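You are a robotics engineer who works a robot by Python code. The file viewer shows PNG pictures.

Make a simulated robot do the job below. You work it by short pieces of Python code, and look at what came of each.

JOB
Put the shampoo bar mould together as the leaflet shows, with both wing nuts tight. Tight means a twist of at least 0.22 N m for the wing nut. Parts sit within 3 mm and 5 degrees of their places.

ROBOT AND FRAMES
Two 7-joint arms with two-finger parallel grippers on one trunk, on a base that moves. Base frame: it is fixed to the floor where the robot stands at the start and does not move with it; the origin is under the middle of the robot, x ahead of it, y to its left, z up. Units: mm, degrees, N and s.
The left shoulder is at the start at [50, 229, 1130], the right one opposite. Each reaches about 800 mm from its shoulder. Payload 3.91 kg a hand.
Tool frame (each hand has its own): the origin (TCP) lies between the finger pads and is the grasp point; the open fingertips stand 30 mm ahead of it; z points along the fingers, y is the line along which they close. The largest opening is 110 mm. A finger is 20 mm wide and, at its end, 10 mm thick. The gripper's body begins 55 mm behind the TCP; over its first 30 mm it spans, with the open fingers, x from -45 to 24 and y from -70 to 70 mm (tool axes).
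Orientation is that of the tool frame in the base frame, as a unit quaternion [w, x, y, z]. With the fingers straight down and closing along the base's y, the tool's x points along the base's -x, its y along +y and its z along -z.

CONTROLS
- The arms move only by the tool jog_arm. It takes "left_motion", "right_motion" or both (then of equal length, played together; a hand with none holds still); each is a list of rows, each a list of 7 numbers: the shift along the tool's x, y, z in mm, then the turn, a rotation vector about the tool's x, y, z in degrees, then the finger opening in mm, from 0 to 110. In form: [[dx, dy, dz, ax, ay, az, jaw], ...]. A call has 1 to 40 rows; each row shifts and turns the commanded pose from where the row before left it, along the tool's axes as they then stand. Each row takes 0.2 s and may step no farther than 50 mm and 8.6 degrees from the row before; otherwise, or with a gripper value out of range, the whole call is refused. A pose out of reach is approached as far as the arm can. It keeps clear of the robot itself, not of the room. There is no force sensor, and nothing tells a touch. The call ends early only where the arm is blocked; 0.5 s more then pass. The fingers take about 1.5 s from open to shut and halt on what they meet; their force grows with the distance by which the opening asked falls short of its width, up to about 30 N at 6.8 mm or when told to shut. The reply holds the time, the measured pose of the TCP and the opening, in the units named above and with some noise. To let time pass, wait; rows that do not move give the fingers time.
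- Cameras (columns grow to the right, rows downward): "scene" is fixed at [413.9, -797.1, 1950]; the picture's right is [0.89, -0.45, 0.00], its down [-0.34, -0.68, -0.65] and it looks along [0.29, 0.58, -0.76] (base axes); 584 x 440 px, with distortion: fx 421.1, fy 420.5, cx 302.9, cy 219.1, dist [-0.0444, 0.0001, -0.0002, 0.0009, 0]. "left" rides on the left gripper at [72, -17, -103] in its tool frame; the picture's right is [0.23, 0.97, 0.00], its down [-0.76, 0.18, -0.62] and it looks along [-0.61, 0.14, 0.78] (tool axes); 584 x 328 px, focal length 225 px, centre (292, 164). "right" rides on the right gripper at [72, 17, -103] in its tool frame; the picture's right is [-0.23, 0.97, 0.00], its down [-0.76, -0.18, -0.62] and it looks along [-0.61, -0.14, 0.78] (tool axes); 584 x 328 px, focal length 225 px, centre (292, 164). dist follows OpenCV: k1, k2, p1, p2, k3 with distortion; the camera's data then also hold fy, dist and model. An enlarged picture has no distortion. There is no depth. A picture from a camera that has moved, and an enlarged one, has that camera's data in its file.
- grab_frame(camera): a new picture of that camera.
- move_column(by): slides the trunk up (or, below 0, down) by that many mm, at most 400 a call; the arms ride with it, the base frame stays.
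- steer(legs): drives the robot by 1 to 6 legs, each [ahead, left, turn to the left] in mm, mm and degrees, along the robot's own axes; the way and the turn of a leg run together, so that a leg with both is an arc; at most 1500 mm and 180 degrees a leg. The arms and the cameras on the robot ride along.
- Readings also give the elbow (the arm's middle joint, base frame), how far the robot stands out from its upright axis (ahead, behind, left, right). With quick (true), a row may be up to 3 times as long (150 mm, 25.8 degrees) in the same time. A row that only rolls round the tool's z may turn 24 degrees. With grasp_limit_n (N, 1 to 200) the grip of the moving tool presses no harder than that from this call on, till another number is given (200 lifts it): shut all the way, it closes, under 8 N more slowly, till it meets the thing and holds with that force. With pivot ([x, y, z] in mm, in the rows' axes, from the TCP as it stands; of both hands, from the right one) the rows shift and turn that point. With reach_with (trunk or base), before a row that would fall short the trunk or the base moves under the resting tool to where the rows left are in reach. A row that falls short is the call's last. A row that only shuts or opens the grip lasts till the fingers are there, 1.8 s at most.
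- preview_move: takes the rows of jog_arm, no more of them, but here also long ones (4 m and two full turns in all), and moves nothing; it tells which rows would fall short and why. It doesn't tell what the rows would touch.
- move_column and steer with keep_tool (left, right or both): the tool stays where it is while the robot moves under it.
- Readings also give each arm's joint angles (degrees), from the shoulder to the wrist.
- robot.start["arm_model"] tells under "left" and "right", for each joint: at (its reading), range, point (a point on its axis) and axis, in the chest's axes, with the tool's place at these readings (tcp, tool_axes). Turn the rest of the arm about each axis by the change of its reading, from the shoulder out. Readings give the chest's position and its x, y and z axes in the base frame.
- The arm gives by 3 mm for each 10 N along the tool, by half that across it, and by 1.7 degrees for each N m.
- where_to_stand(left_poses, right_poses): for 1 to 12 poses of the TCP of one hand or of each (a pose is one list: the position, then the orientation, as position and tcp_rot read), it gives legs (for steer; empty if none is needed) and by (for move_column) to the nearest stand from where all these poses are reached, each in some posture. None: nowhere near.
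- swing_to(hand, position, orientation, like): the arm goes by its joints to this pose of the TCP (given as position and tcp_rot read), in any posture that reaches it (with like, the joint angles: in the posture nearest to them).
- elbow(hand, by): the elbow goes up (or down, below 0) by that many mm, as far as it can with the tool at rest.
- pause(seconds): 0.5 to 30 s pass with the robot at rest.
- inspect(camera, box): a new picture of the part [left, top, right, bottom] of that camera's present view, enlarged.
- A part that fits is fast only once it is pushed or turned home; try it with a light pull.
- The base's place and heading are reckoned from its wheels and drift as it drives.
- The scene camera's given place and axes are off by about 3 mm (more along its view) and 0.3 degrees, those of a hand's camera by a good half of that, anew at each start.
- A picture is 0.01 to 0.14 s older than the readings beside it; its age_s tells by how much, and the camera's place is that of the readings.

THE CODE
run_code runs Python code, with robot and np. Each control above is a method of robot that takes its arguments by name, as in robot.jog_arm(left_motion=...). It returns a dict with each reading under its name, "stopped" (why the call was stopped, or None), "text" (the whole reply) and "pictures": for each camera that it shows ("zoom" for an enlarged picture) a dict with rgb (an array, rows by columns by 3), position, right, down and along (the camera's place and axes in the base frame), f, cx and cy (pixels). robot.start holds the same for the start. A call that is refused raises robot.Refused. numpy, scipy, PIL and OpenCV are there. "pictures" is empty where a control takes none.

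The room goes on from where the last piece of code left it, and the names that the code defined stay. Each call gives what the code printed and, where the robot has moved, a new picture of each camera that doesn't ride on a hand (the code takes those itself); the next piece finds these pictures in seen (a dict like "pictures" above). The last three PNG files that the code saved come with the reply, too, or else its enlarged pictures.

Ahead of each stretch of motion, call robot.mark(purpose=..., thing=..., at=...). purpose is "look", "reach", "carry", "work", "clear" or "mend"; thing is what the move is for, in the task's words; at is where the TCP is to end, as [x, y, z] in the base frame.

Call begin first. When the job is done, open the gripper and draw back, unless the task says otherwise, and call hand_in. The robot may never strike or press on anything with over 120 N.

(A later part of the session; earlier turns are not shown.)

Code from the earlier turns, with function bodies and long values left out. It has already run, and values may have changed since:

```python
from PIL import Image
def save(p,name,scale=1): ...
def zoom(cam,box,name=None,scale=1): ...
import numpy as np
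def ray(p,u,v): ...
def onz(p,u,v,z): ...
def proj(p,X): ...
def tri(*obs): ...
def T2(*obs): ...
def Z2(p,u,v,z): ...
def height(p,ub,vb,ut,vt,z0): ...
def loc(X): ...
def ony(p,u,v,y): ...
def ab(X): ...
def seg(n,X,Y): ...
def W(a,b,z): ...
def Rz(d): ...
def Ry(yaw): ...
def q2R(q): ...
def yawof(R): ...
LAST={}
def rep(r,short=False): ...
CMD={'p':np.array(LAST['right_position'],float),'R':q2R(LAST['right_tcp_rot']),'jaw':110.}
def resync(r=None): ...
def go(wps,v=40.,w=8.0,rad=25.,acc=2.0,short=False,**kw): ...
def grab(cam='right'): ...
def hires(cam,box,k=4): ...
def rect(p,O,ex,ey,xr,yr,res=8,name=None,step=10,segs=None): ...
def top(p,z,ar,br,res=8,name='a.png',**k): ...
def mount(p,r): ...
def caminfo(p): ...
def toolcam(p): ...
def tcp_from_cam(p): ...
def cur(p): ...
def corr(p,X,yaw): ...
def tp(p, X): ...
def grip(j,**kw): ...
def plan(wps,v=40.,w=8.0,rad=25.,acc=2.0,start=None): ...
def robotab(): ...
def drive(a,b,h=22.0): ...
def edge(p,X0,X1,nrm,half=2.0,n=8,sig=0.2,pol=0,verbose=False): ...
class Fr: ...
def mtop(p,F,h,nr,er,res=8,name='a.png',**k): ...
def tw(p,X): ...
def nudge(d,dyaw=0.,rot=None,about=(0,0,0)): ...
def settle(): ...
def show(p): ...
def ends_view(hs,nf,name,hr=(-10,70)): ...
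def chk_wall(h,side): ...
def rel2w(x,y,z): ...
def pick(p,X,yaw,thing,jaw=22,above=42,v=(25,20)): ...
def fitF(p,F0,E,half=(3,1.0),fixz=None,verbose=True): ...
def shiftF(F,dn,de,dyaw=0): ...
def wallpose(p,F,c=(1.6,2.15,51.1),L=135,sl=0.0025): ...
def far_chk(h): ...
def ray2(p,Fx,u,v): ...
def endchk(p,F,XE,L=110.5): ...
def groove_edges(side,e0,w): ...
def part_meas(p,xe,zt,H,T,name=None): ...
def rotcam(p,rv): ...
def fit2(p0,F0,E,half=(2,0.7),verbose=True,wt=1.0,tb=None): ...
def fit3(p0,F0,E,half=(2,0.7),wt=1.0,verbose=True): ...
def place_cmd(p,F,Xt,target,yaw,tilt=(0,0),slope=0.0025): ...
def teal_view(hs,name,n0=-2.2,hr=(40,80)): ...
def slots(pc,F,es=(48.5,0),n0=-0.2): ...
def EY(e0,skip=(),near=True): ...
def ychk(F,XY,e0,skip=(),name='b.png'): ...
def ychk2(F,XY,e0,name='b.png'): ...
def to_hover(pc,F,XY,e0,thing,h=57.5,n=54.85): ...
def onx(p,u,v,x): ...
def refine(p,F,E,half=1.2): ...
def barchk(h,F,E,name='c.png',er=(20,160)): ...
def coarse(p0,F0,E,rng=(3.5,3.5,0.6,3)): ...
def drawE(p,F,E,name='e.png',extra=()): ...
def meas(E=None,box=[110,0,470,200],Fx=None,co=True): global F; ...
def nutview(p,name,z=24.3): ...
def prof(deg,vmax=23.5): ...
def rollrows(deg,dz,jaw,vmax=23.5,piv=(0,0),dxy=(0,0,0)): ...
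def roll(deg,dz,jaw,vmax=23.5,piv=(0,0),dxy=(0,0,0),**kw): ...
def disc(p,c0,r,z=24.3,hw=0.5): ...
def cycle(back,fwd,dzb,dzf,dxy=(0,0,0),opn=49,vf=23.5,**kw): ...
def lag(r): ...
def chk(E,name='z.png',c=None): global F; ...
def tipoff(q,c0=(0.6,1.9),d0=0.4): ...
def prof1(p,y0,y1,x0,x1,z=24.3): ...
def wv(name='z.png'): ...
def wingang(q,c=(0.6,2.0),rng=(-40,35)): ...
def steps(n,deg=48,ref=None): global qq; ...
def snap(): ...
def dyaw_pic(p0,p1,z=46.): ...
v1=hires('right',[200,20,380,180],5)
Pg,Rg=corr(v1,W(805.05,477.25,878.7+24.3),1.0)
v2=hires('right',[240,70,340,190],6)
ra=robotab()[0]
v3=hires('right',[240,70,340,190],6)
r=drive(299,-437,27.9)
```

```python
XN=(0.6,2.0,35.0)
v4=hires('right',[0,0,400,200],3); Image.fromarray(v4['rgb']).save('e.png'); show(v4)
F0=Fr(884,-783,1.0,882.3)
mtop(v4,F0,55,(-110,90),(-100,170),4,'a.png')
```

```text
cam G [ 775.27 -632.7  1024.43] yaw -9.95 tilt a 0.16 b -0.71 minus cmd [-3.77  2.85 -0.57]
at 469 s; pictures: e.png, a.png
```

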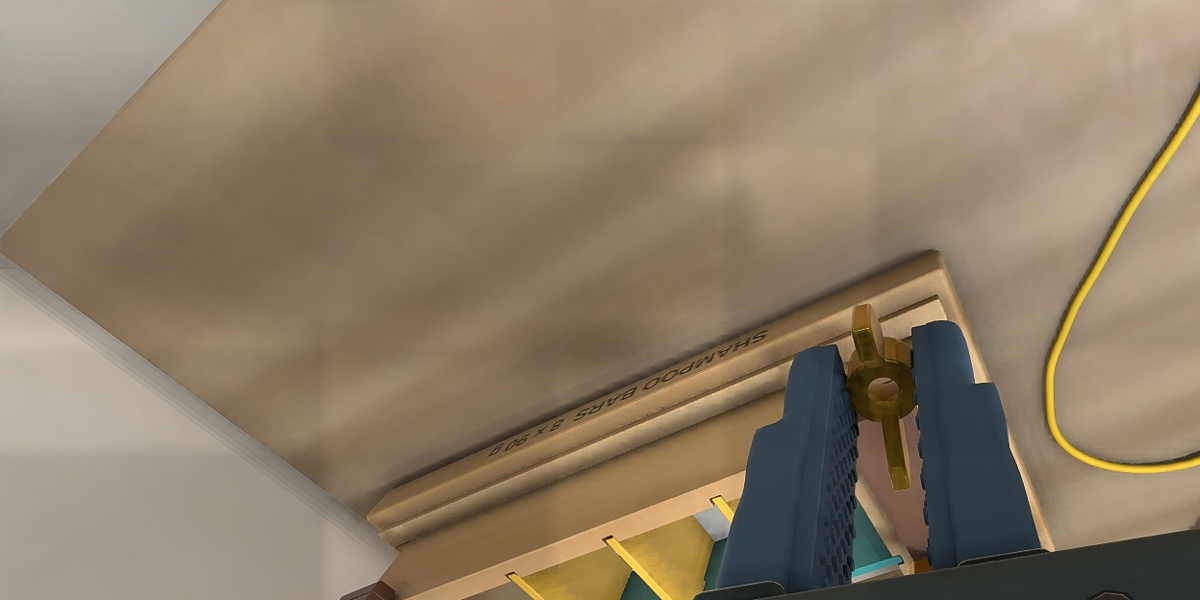

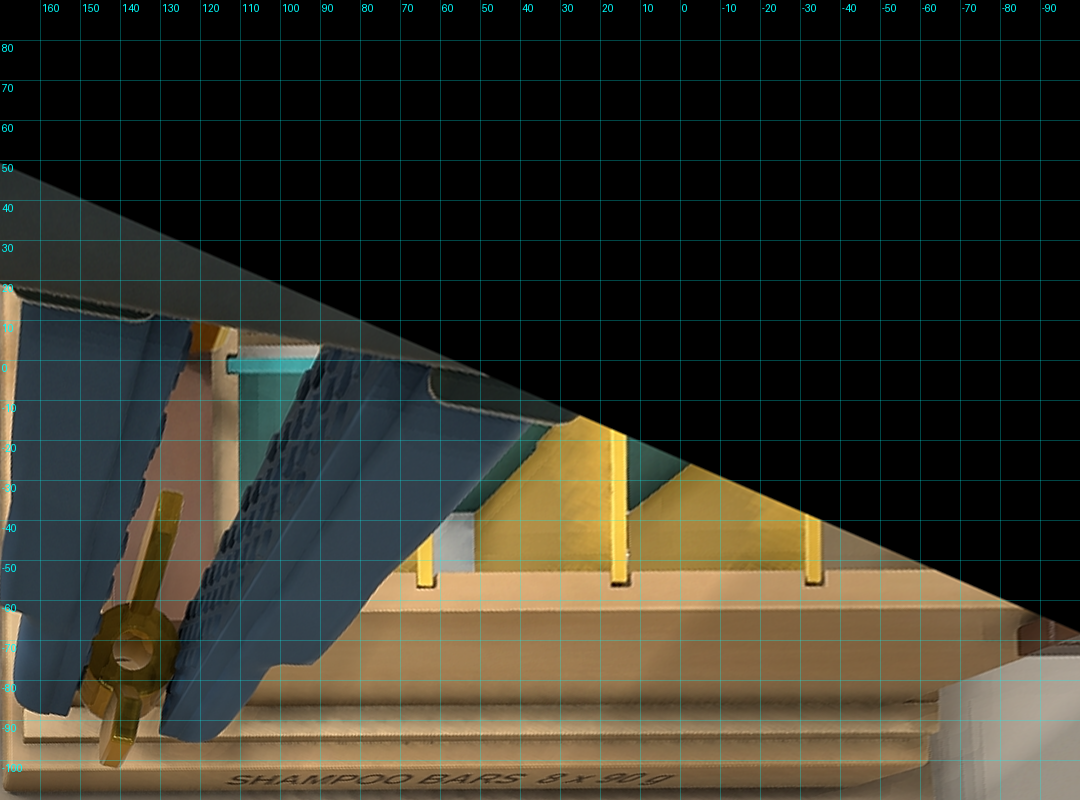

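```python
F0=shiftF(F0,-0.5,15.2,0.45); print(F0,ab(F0(0,-119.3,0)))
Pt=F0(1,-118,108+35)+W(5,1,1)
robot.mark(purpose='carry',thing='second wing nut',at=(Pt+[0,0,-37]).tolist())
rows,end=plan([(Pt,-12,0)],v=35); print(robot.preview_move(right_motion=rows)['text'])
r=go([(Pt,-12,0)],v=35)
settle()
v5=hires('right',[110,0,470,200],4); Image.fromarray(v5['rgb']).save('e.png'); show(v5)
mtop(v5,F0,55,(-90,70),(-170,-10),6,'a.png')
print(LAST["right joints allow a turn about the tool's z of"])
```

```text
Fr(883.23,-767.81,1.450,882.30) [ 886.25 -887.07  882.3 ]
every row is in reach
t 471.3 stop None | R ab [ 885.29 -884.33 1028.1 ] yaw -12.24 tilt(a,b) 0.12 -0.40 jaw 14.9
   joints [  92.5   56.5  -75.3   55.4  -99.   104.4 -163.3] elbow [ 594.7  -887.61 1146.3 ] robot [ 304.26 -441.53] 6.2 chest z 1132.5 out [575.0, 295.0, 542.0, 568.0]
   cmd [ 892.22 -884.75 1026.3 ] err [-6.93  0.42  1.8 ]
cam G [ 884.62 -882.74 1027.15] yaw -12.52 tilt a 0.07 b -0.49 minus cmd [-7.6   2.01  0.85]
[330.0, -10.0]
at 472 s; pictures: scene, e.png, a.png
```

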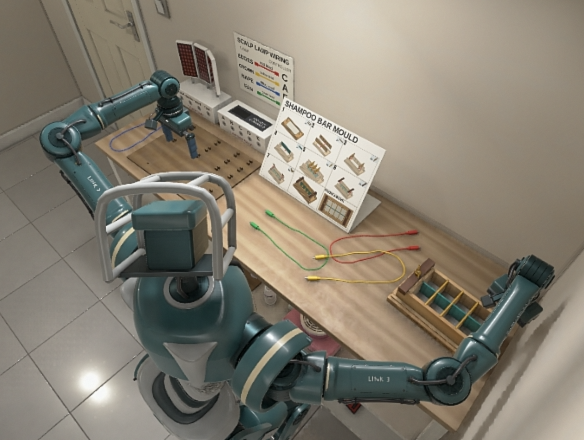

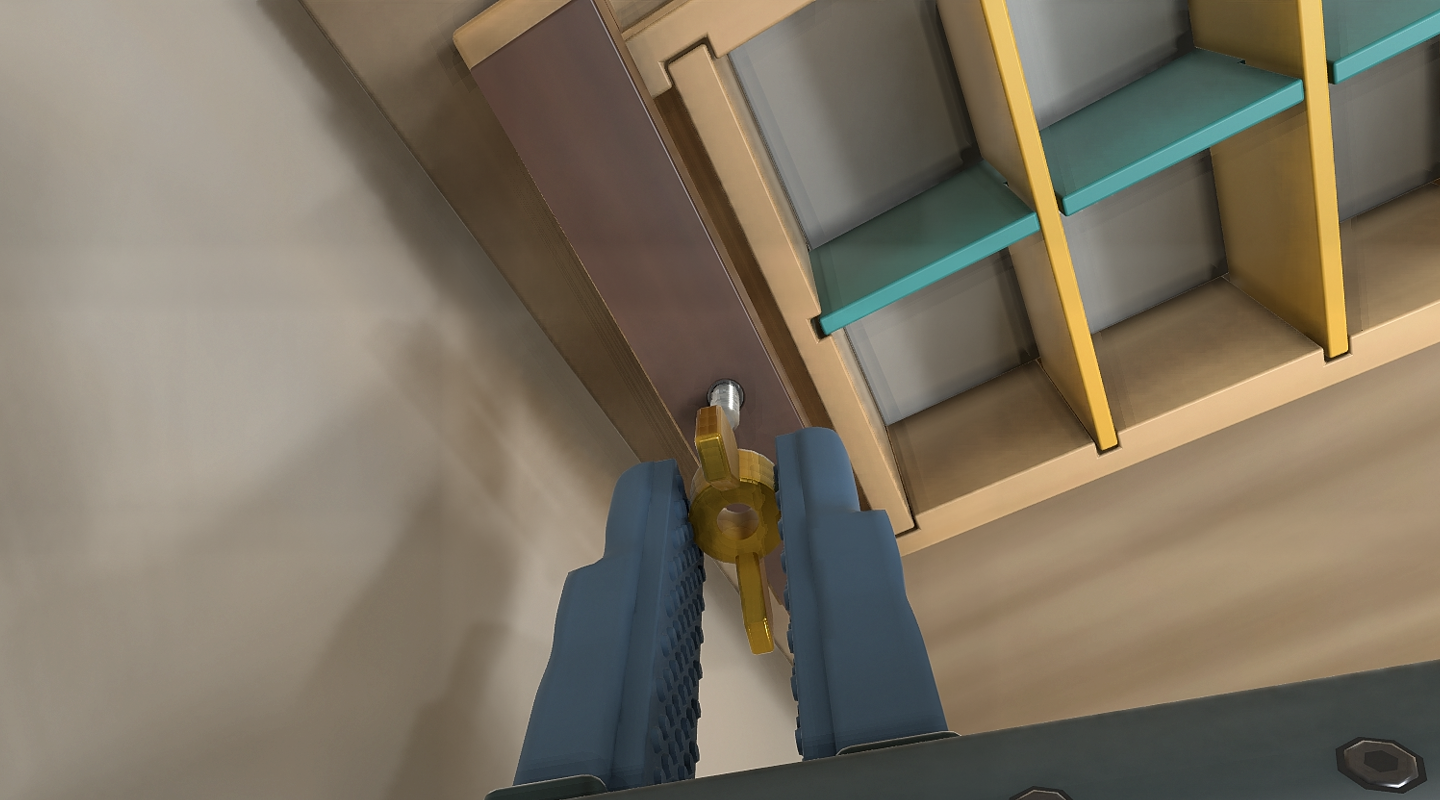

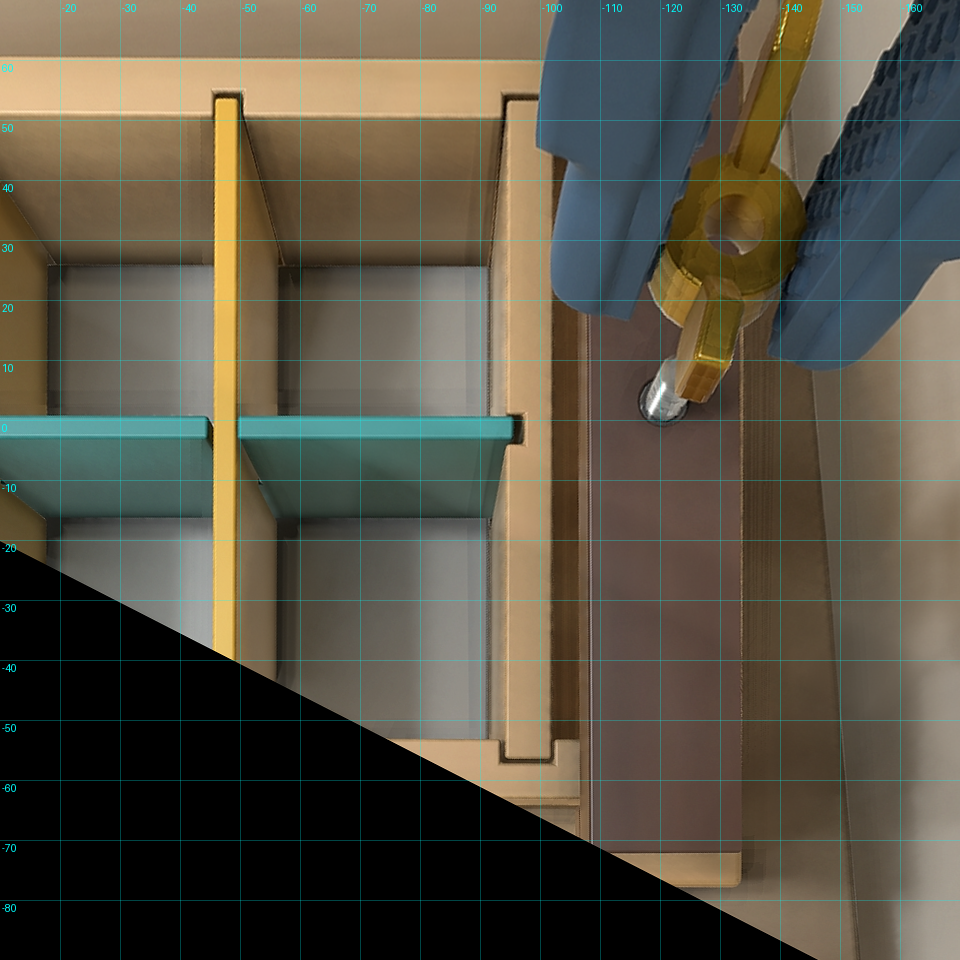

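```python
F0=shiftF(F0,-1.6,0.8,0.1)
ER=[((52.3,-88,55),(52.3,-54,55),(1,0,0),0),((52.3,-43,55),(52.3,-12,55),(1,0,0),0),((62.1,-88,55),(62.1,-20,55),(1,0,0),0),((-52.3,-92,55),(-52.3,-84,55),(1,0,0),0),((-2.0,-90,54.7),(-2.0,-54,54.7),(1,0,0),0)]+groove_edges(1,-48.5,5)+groove_edges(-1,-99,9)+[((-45,-95.3,54.7),(-8,-95.3,54.7),(0,1,0),0)][:0]
F,pc=fit3(v5,F0,ER,half=(1.2,0.6))
drawE(pc,F,ER,extra=[F(0,-119,78.4)])
mtop(pc,F,78.4,(-15,15),(-134,-104),24,'a.png',step=5)
mtop(pc,F,66.5,(-15,15),(-134,-104),24,'z.png',step=5)
print('nut',F.loc(tw(pc,XN)))
```

```text
Fr(881.26,-767.76,1.464,880.77) tilt [0.25 0.3 ] res rms 0.17 worst [(4, 0.36), (8, -0.64), (8, -0.61)]
nut [  -0.35 -116.05  111.08]
at 472 s; pictures: e.png, a.png, z.png
```

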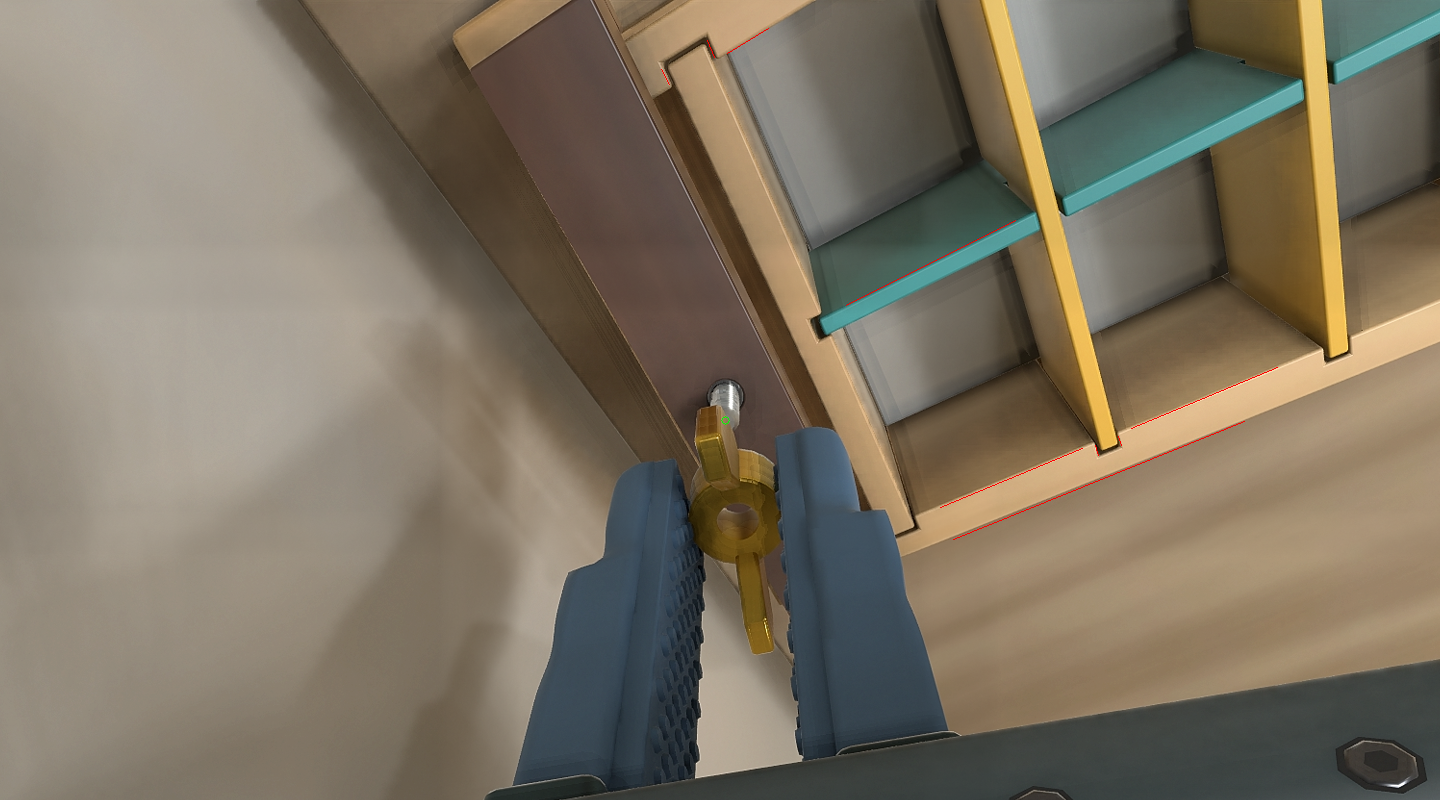

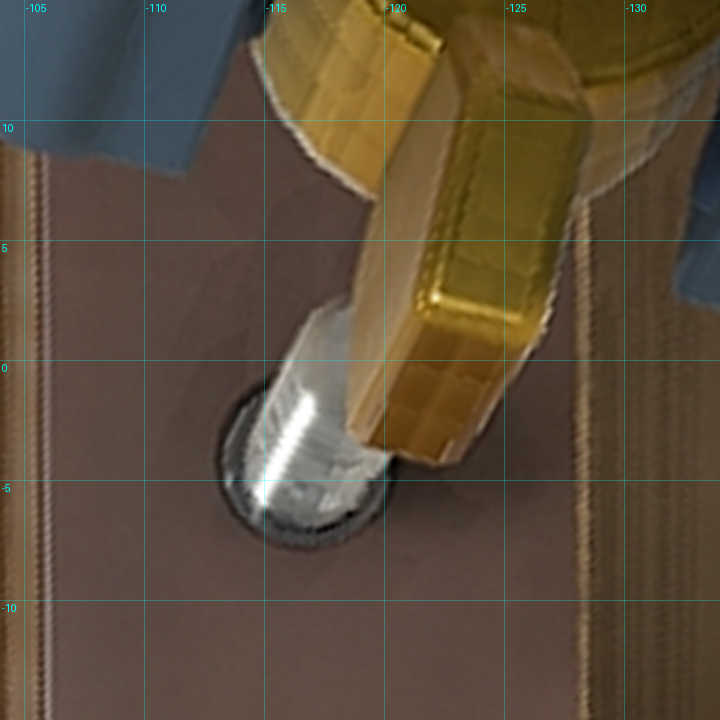

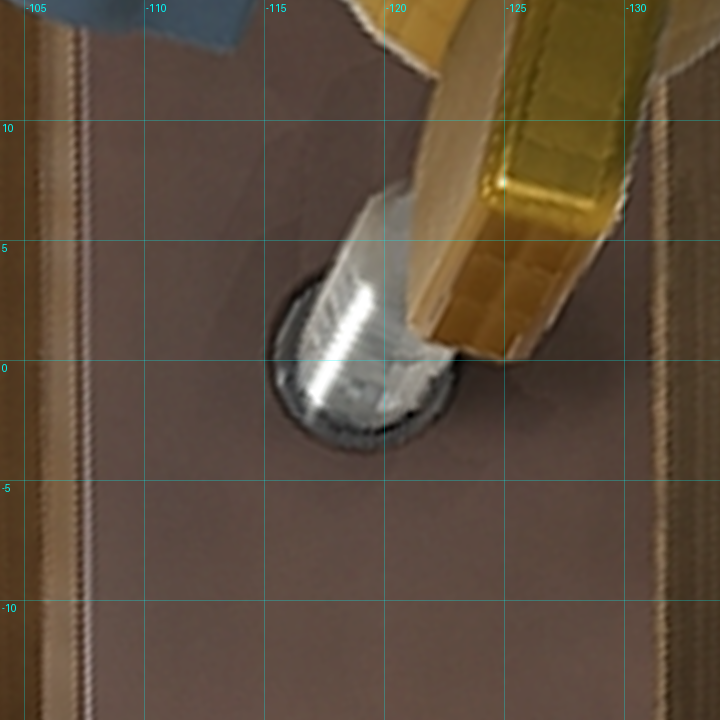

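```python
d=F(0.25,-119.4,81.5)-tw(pc,XN); print(F.loc(F(0,0,0)+d))
P,R=nudge(d,0.0)
r=go([(P,R,0)],v=9,short=True)
settle()
ER2=[((52.3,-86,55),(52.3,-54,55),(1,0,0),0),((52.3,-43,55),(52.3,-20,55),(1,0,0),0),((62.1,-84,55),(62.1,-24,55),(1,0,0),0),((-52.3,-93,55),(-52.3,-88,55),(1,0,0),0),((-2.0,-90,54.7),(-2.0,-54,54.7),(1,0,0),0)]+groove_edges(1,-48.5,5)+groove_edges(-1,-99,9)
Fa,pca=fit3(v5,F,ER2,half=(1.2,0.6))
print('stud in this fit',Fa.loc(onz(pca,*proj(pc,np.array([F(0.25,-119.4,78.4)]))[0],Fa.z+78.4)))
v6,pc6=meas(ER2); drawE(pc6,F,ER2)
I=Image.new('RGB',(1200,900))
mtop(pca,Fa,66.5,(-75,75),(-150,-50),6,'p1.png');mtop(pc6,F,66.5,(-75,75),(-150,-50),6,'p2.png')
I.paste(Image.open('p1.png'),(0,0));I.paste(Image.open('p2.png'),(600,0));I.save('a.png')
import os
os.remove('p1.png'); os.remove('p2.png')
```

```text
[  0.6   -3.35 -29.58]
t 473.3 stop None | R ab [ 886.11 -887.9   998.  ] yaw -12.36 tilt(a,b) 0.12 -0.40 jaw 14.9
   cmd [ 892.91 -888.08  996.72] err [-6.8   0.19  1.28]
Fr(882.23,-767.67,1.217,879.30) tilt [0.25 0.24] res rms 0.17 worst [(4, 0.38), (4, 0.3), (3, -0.54)]
stud in this fit [   0.55 -119.84   78.4 ]
Fr(881.52,-767.30,1.262,880.71) tilt [0.25 0.22] res rms 0.18 worst [(4, 0.39), (3, -0.67), (3, -0.64)]
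cam G [ 884.33 -886.82  999.07] yaw -12.47 tilt a 0.13 b -0.42 minus cmd [-8.58  1.27  2.35]
nut(if held as before) [  -0.37 -120.57   83.16] G [  -0.3  -119.88  118.15] relyaw -13.74
at 474 s; pictures: scene, e.png, a.png
```

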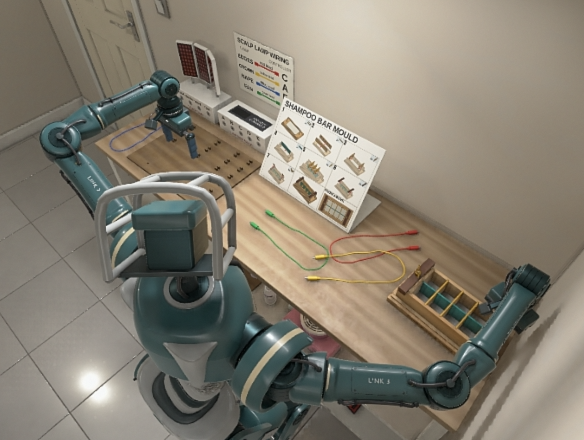

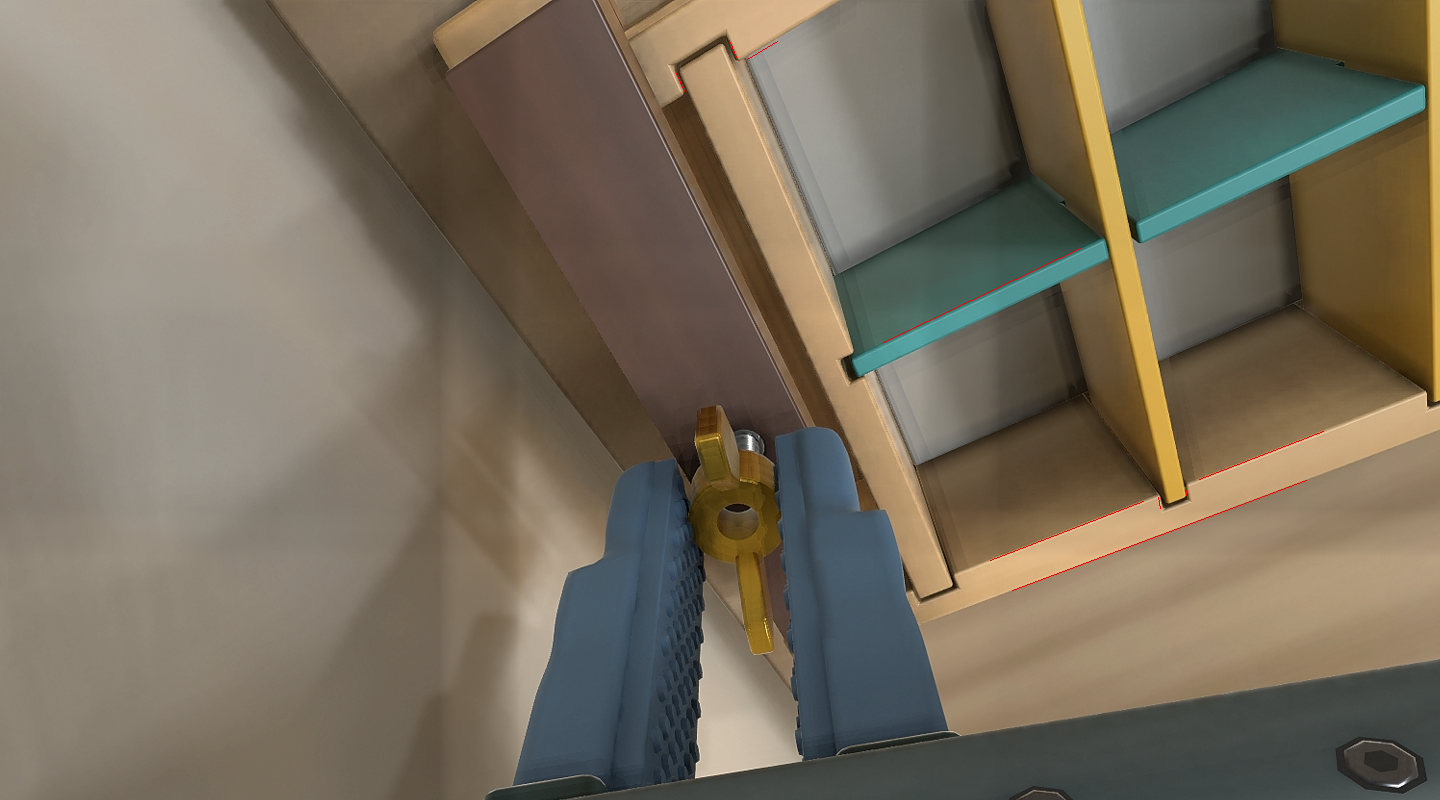

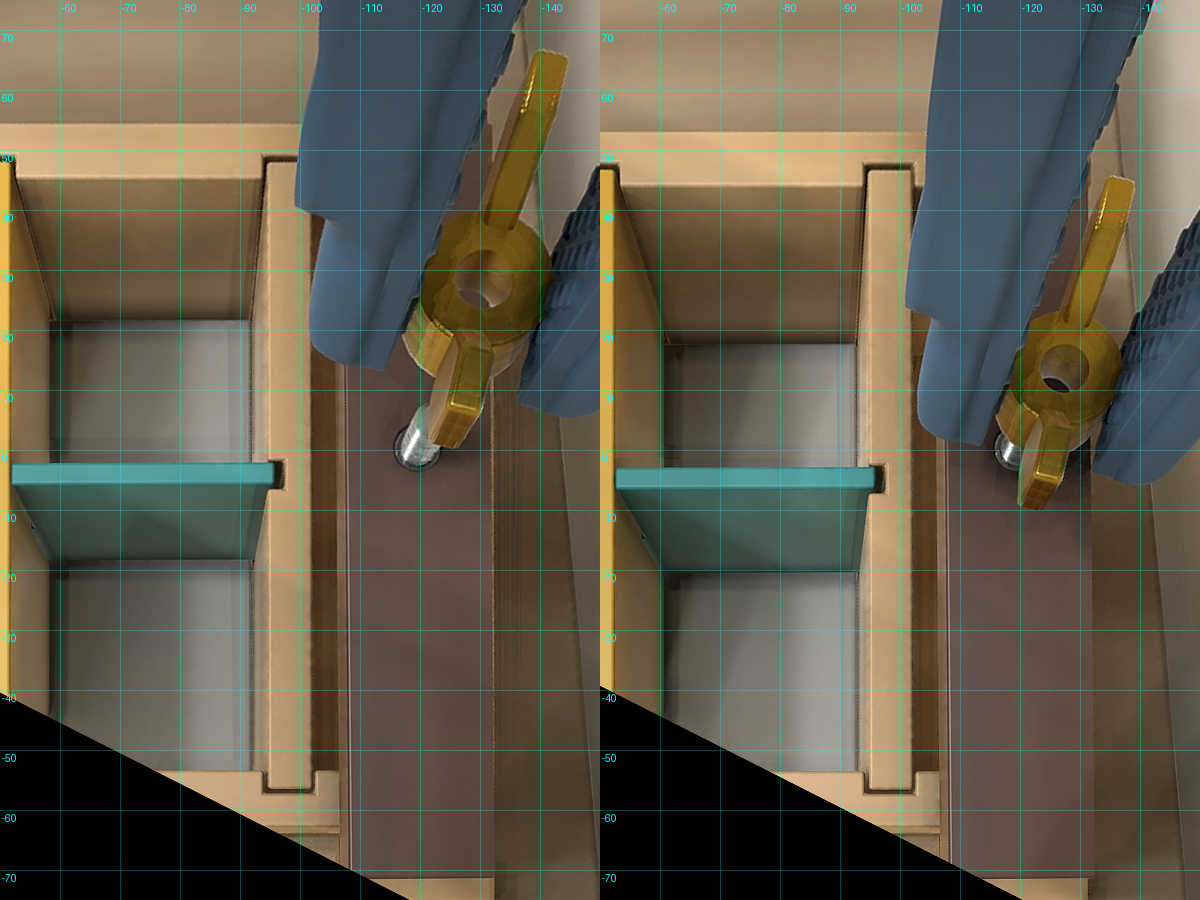

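```python
F5,pc5=fit3(v5,Fr(881.26,-767.76,1.464,880.77),ER,half=(1.2,0.6))
cand=[((52.3,-86,55),(52.3,-54,55),(1,0,0),0),((62.1,-84,55),(62.1,-24,55),(1,0,0),0),((1.9,-90,54.7),(1.9,-54,54.7),(1,0,0),0),((1.9,-42,54.7),(1.9,-16,54.7),(1,0,0),0),
      ((-20,-46.8,54.7),(-6,-46.8,54.7),(0,1,0),0),((6,-46.8,54.7),(45,-46.8,54.7),(0,1,0),0),((-48,-95.3,54.7),(-8,-95.3,54.7),(0,1,0),0),((-48,-102.7,54.7),(-8,-102.7,54.7),(0,1,0),0),
      ((-71,-129,66.5),(-71,-116,66.5),(1,0,0),0),((-66,-131.3,66.5),(-15,-131.3,66.5),(0,1,0),0),((-55.9,-101.5,54.7),(-55.9,-96.5,54.7),(1,0,0),0)]
ES=[]
for X0,X1,nr,pol in cand:
    nv=nr[0]*F5.n+nr[1]*F5.e; o=edge(pc5,F5(*X0),F5(*X1),nv,half=0.8,pol=pol,n=6); print(np.round(o,2))
    ES.append((tuple(np.array(X0)+o[0]*np.array(nr)),tuple(np.array(X1)+o[1]*np.array(nr)),nr,0))
Fb,pcb=fit3(v5,F5,ES,half=(0.6,0.5))
F0=coarse(v6,F5,ES,rng=(2.5,2.5,0.5,2.0))
F,pc6=fit3(v6,F0,ES,half=(0.8,0.5)); drawE(pc6,F,ES)
print('nut',F.loc(tw(pc6,XN)))
mtop(pc6,F,66.5,(-15,15),(-134,-104),24,'z.png',step=5)
```

```text
Fr(881.94,-767.65,1.168,879.83) tilt [0.24 0.25] res rms 0.20 worst [(4, 0.55), (4, 0.47), (3, -0.33)]
[-0.03  0.01  0.01]
[-0.14 -0.17  0.01]
[0.29 0.09 0.05]
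[-0.28 -0.04  0.02]
[0.76 0.76 0.  ]
[0.76 0.76 0.  ]
[-0.3  -0.11  0.01]
[-0.28 -0.24  0.02]
[ 0.01 -0.09  0.01]
[-0.8 -0.8  0. ]
[0.44 0.39 0.01]
Fr(881.86,-767.66,1.224,880.03) tilt [0.24 0.23] res rms 0.04 worst [(9, 0.12), (9, 0.07), (6, -0.06)]
Fr(881.13,-767.37,1.256,881.18) tilt [0.27 0.23] res rms 0.08 worst [(9, -0.27), (9, 0.19), (3, 0.17)]
nut [   0.01 -120.57   82.69]
at 474 s; pictures: e.png, z.png
```

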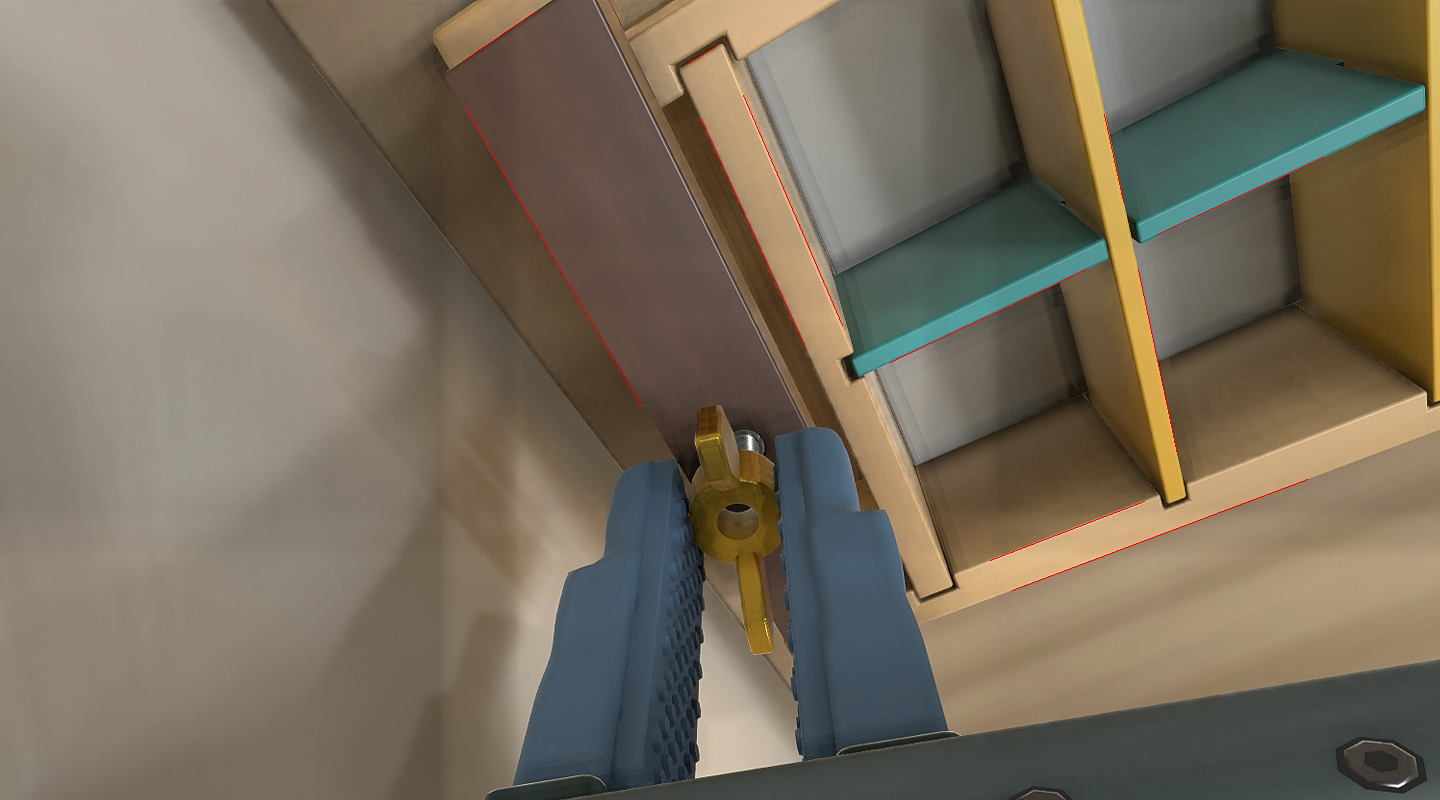

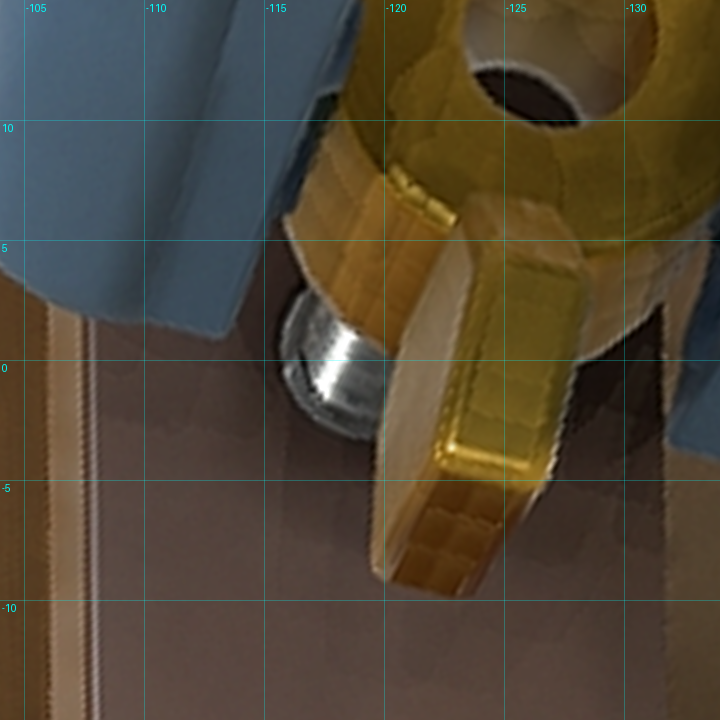

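```python
P,R=nudge(0.5*F.n+0.9*F.e+np.array([0,0,-2.5]),0.0)
r=go([(P,R,0),(P+[0,0,-6.5],None,0)],v=[1.3,2.2],rad=1,short=True)
settle()
v7,pc7=meas(ES)
v7z=hires('right',[240,70,340,190],6); nutview(v7z,'z.png')
```

```text
t 475.5 stop None | R ab [ 886.34 -886.8   989.3 ] yaw -12.36 tilt(a,b) 0.08 -0.51 jaw 14.9
   cmd [ 893.39 -887.17  987.72] err [-7.05  0.37  1.58]
Fr(883.65,-766.78,1.281,881.67) tilt [0.27 0.23] res rms 0.09 worst [(9, -0.25), (3, 0.25), (9, 0.22)]
cam G [ 887.01 -884.96  990.87] yaw -12.44 tilt a 0.12 b -0.43 minus cmd [-6.38  2.21  3.16]
nut(if held as before) [   0.12 -119.29   73.99] G [   0.2  -118.59  108.98] relyaw -13.73
at 476 s; pictures: scene, z.png
```

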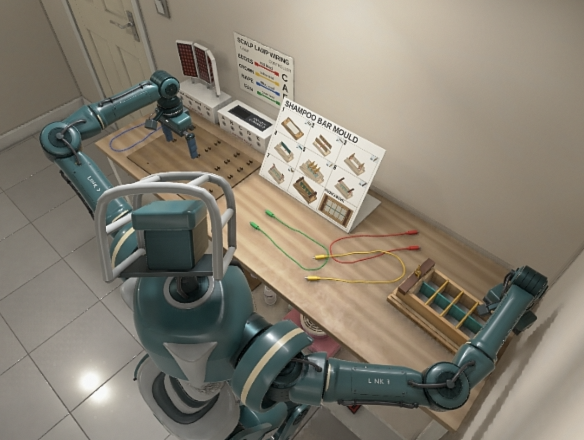

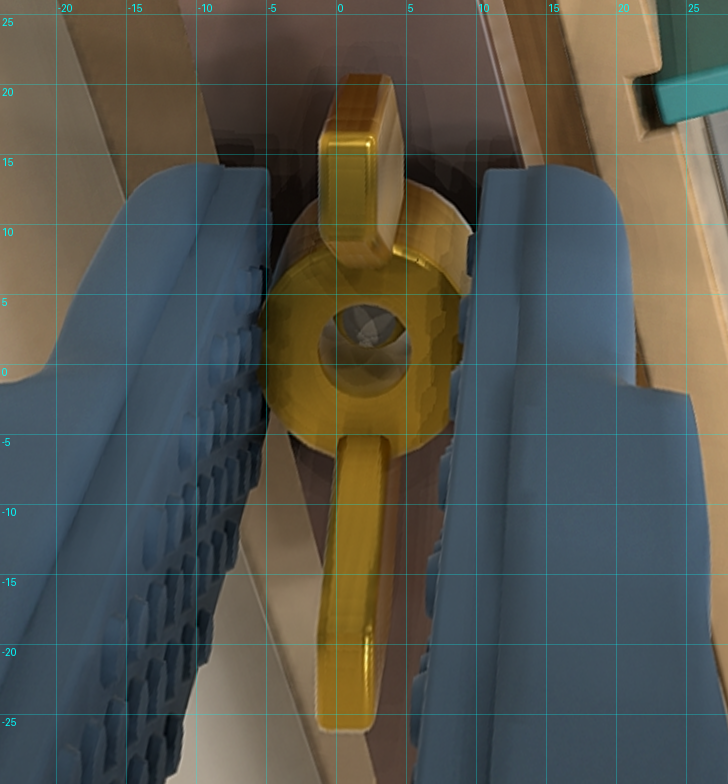

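```python
P=CMD['p']+[0,0,-3.7]
robot.mark(purpose='work',thing='second wing nut',at=(P+[0,0,-3]).tolist())
r=go([(P,None,0)],v=1.6,short=True)
v8z=hires('right',[240,70,340,190],6); b,t=tipoff(v8z,(0.95,2.0),1.0)
assert 1.0<(t[0]-b[0])/0.555<2.6
r=roll(176,0.5,0,vmax=16)
settle()
v9z=hires('right',[240,70,340,190],6); nutview(v9z,'z.png'); tipoff(v9z,(0.95,2.0),0.7)
v9=hires('right',[110,0,470,200],4); Image.fromarray(v9['rgb']).save('e.png')
zn=zoom('scene',[450,240,584,360],'a.png')
```

```text
t 477.1 stop None | R ab [ 886.96 -888.46  986.9 ] yaw -12.48 tilt(a,b) -0.10 -0.33 jaw 14.9
   cmd [ 893.39 -887.17  984.02] err [-6.42 -1.28  2.88]
bore [0.35 2.03 3.81] tip [1.98 2.29 1.93] tip below hub top 2.94
Traceback (most recent call last):
  File "code166", line 6, in <module>
    assert 1.0<(t[0]-b[0])/0.555<2.6
           ^^^^^^^^^^^^^^^^^^^^^^^^^
AssertionError
at 477 s; pictures: scene, 1736_zoom.png, 1737_zoom.png, 1738_zoom.png
```

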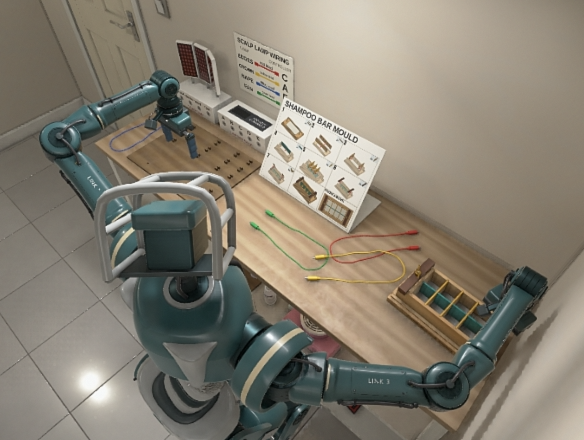

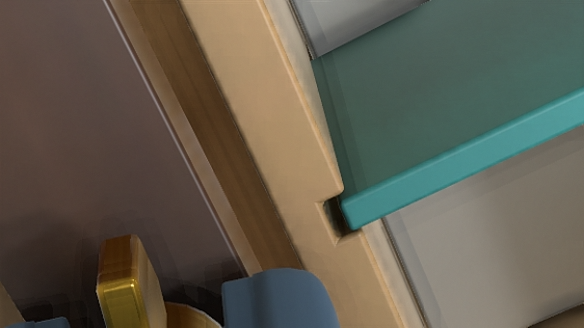

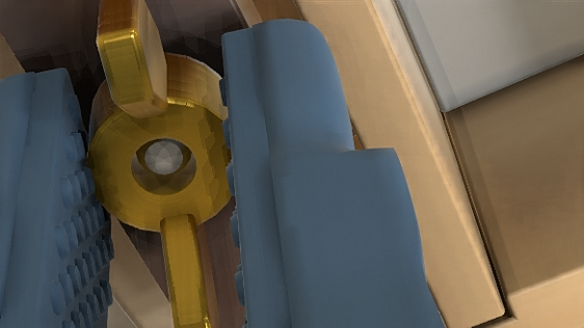

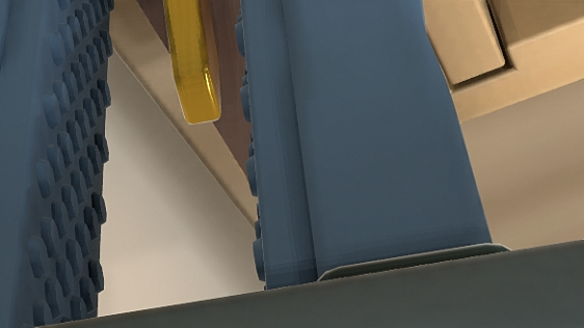

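```python
print(disc(v8z,(0.95,2.0),3.33,hw=0.25))
r=roll(176,0.5,0,vmax=16)
settle()
v9z=hires('right',[240,70,340,190],6); nutview(v9z,'z.png'); print(disc(v9z,(0.95,2.0),3.33,hw=0.25),disc(v9z,(1.7,2.1),1.97,hw=0.4))
v9=hires('right',[110,0,470,200],4); Image.fromarray(v9['rgb']).save('e.png')
zn=zoom('scene',[450,240,584,360],'a.png')
```

```text
[0.91 2.05 3.33]
t 480.1 stop None | R ab [ 886.13 -886.5   986.8 ] yaw -188.67 tilt(a,b) -0.23 -0.41 jaw 14.9
   j [84.2, 56.9, -69.7, 56.4, -101.8, 101.2, 12.7] lag yaw -0.67 err [-7.25  0.67  3.28]
[0.82 2.08 3.34] [1.61 2.24 1.94]
at 481 s; pictures: scene, z.png, e.png, a.png
```

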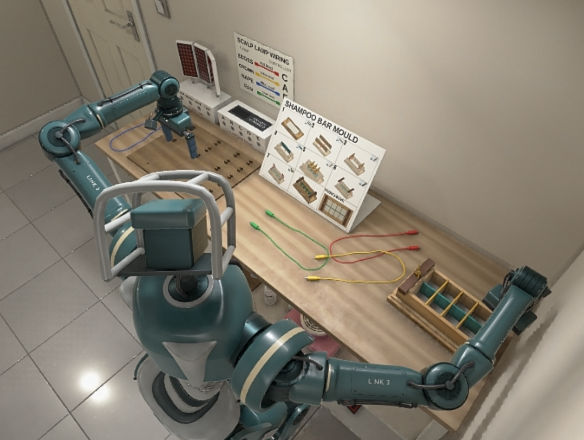

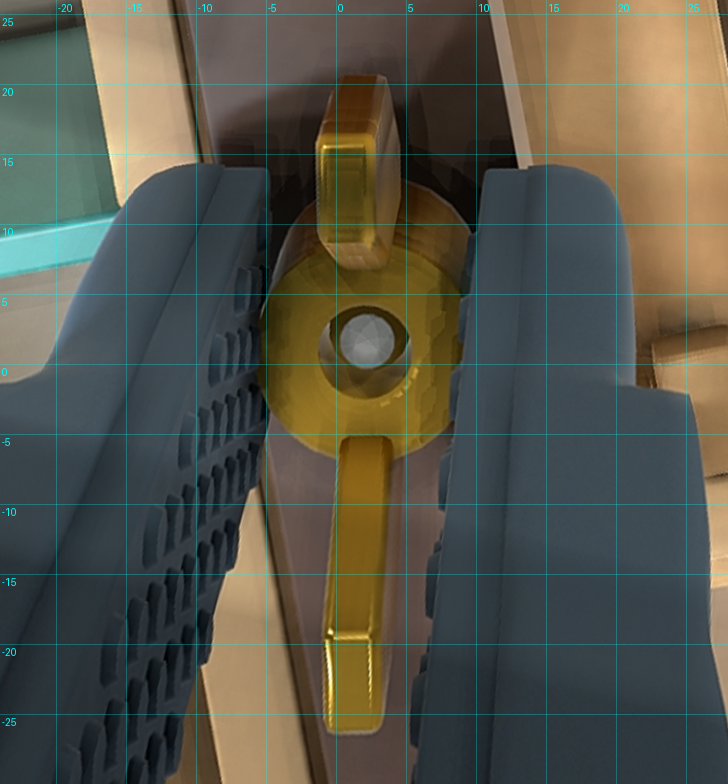

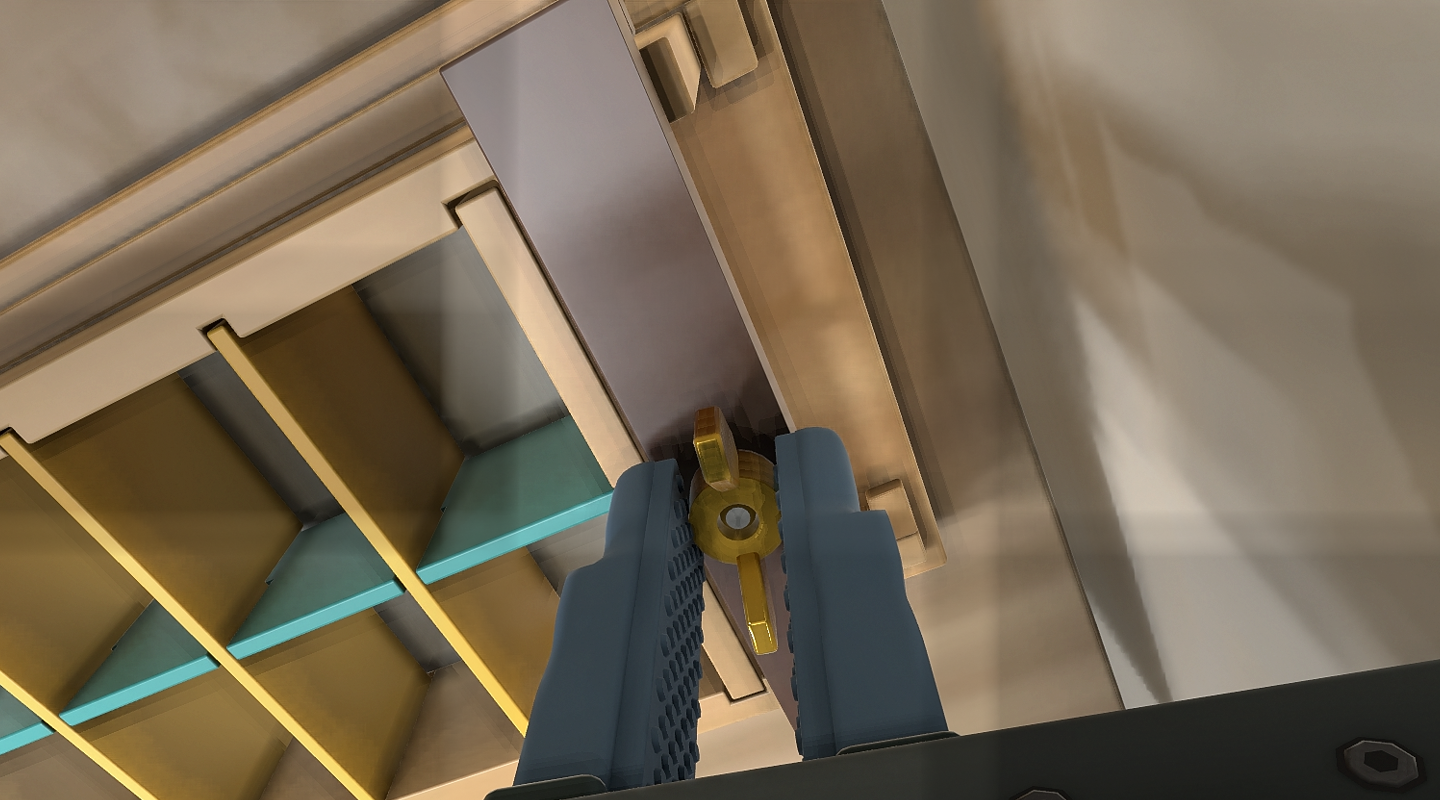

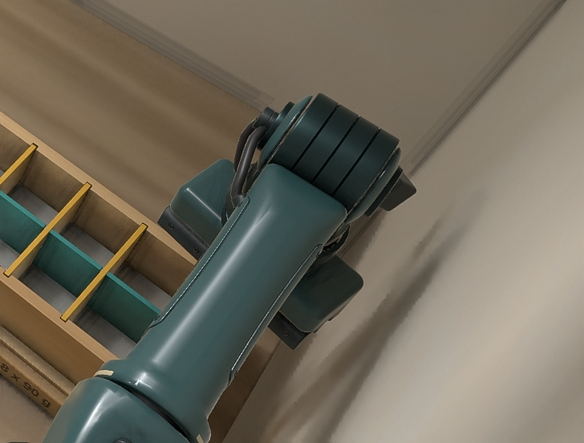

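```python
def depth(q,d):
    c=(0.7,2.0)
    b=disc(q,c,3.33,hw=0.9); 
    if abs(b[2]-3.33)>0.12: b=disc(q,b[:2],3.33,hw=0.25)
    t=disc(q,(b[0]+0.555*d,b[1]+0.12*d),1.97,hw=0.4); return b,t,(t[0]-b[0])/0.555
d=1.42
for i in range(3):
    r=cycle(180,180,-1.1 if i==0 else 0.0,0.6 if i==0 else 0.5,vf=23.5)
    assert r['stopped'] is None and 14<r['right_opening']<16
    qz=hires('right',[240,70,340,190],6); nutview(qz,'z%d.png'%i); d-=0.5
    print(depth(qz,d),'expected',d,wingang(qz))
```

```text
t 486.6 stop None | R ab [ 886.19 -887.17  985.5 ] yaw -188.79 tilt(a,b) -0.12 -0.44 jaw 14.9
   j [84.9, 57.1, -70.9, 56.4, -101.0, 100.9, 12.9] lag yaw -0.79 err [-7.2   0.    1.48]
(array([0.7 , 2.02, 3.34]), array([1.23, 2.12, 1.96]), np.float64(0.954954954954955)) expected 0.9199999999999999 (array([-2.33,  1.22,  0.25, -1.48]), np.float64(10.589072227478027))
t 492.7 stop None | R ab [ 885.17 -887.3   986.5 ] yaw -188.56 tilt(a,b) -0.04 -0.58 jaw 14.8
   j [84.6, 57.2, -70.5, 56.7, -101.3, 100.9, 12.9] lag yaw -0.56 err [-8.22 -0.13  2.98]
(array([0.68, 2.  , 3.36]), array([0.93, 2.04, 1.98]), np.float64(0.4504504504504504)) expected 0.41999999999999993 (array([-3.71,  1.2 ,  0.22, -1.5 ]), np.float64(10.798040390014648))
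t 498.9 stop None | R ab [ 886.19 -887.17  984.7 ] yaw -188.92 tilt(a,b) -0.23 -0.41 jaw 14.8
   j [84.7, 57.1, -70.6, 56.4, -101.2, 101.1, 13.1] lag yaw -0.92 err [-7.2   0.    1.68]
(array([1.13, 2.1 , 2.88]), array([0.28, 1.93, 2.  ]), np.float64(-1.5315315315315312)) expected -0.08000000000000007 (array([-4.45,  0.74, -0.06, -1.24]), np.float64(11.177942276000977))
at 499 s; pictures: scene, z0.png, z1.png, z2.png
```

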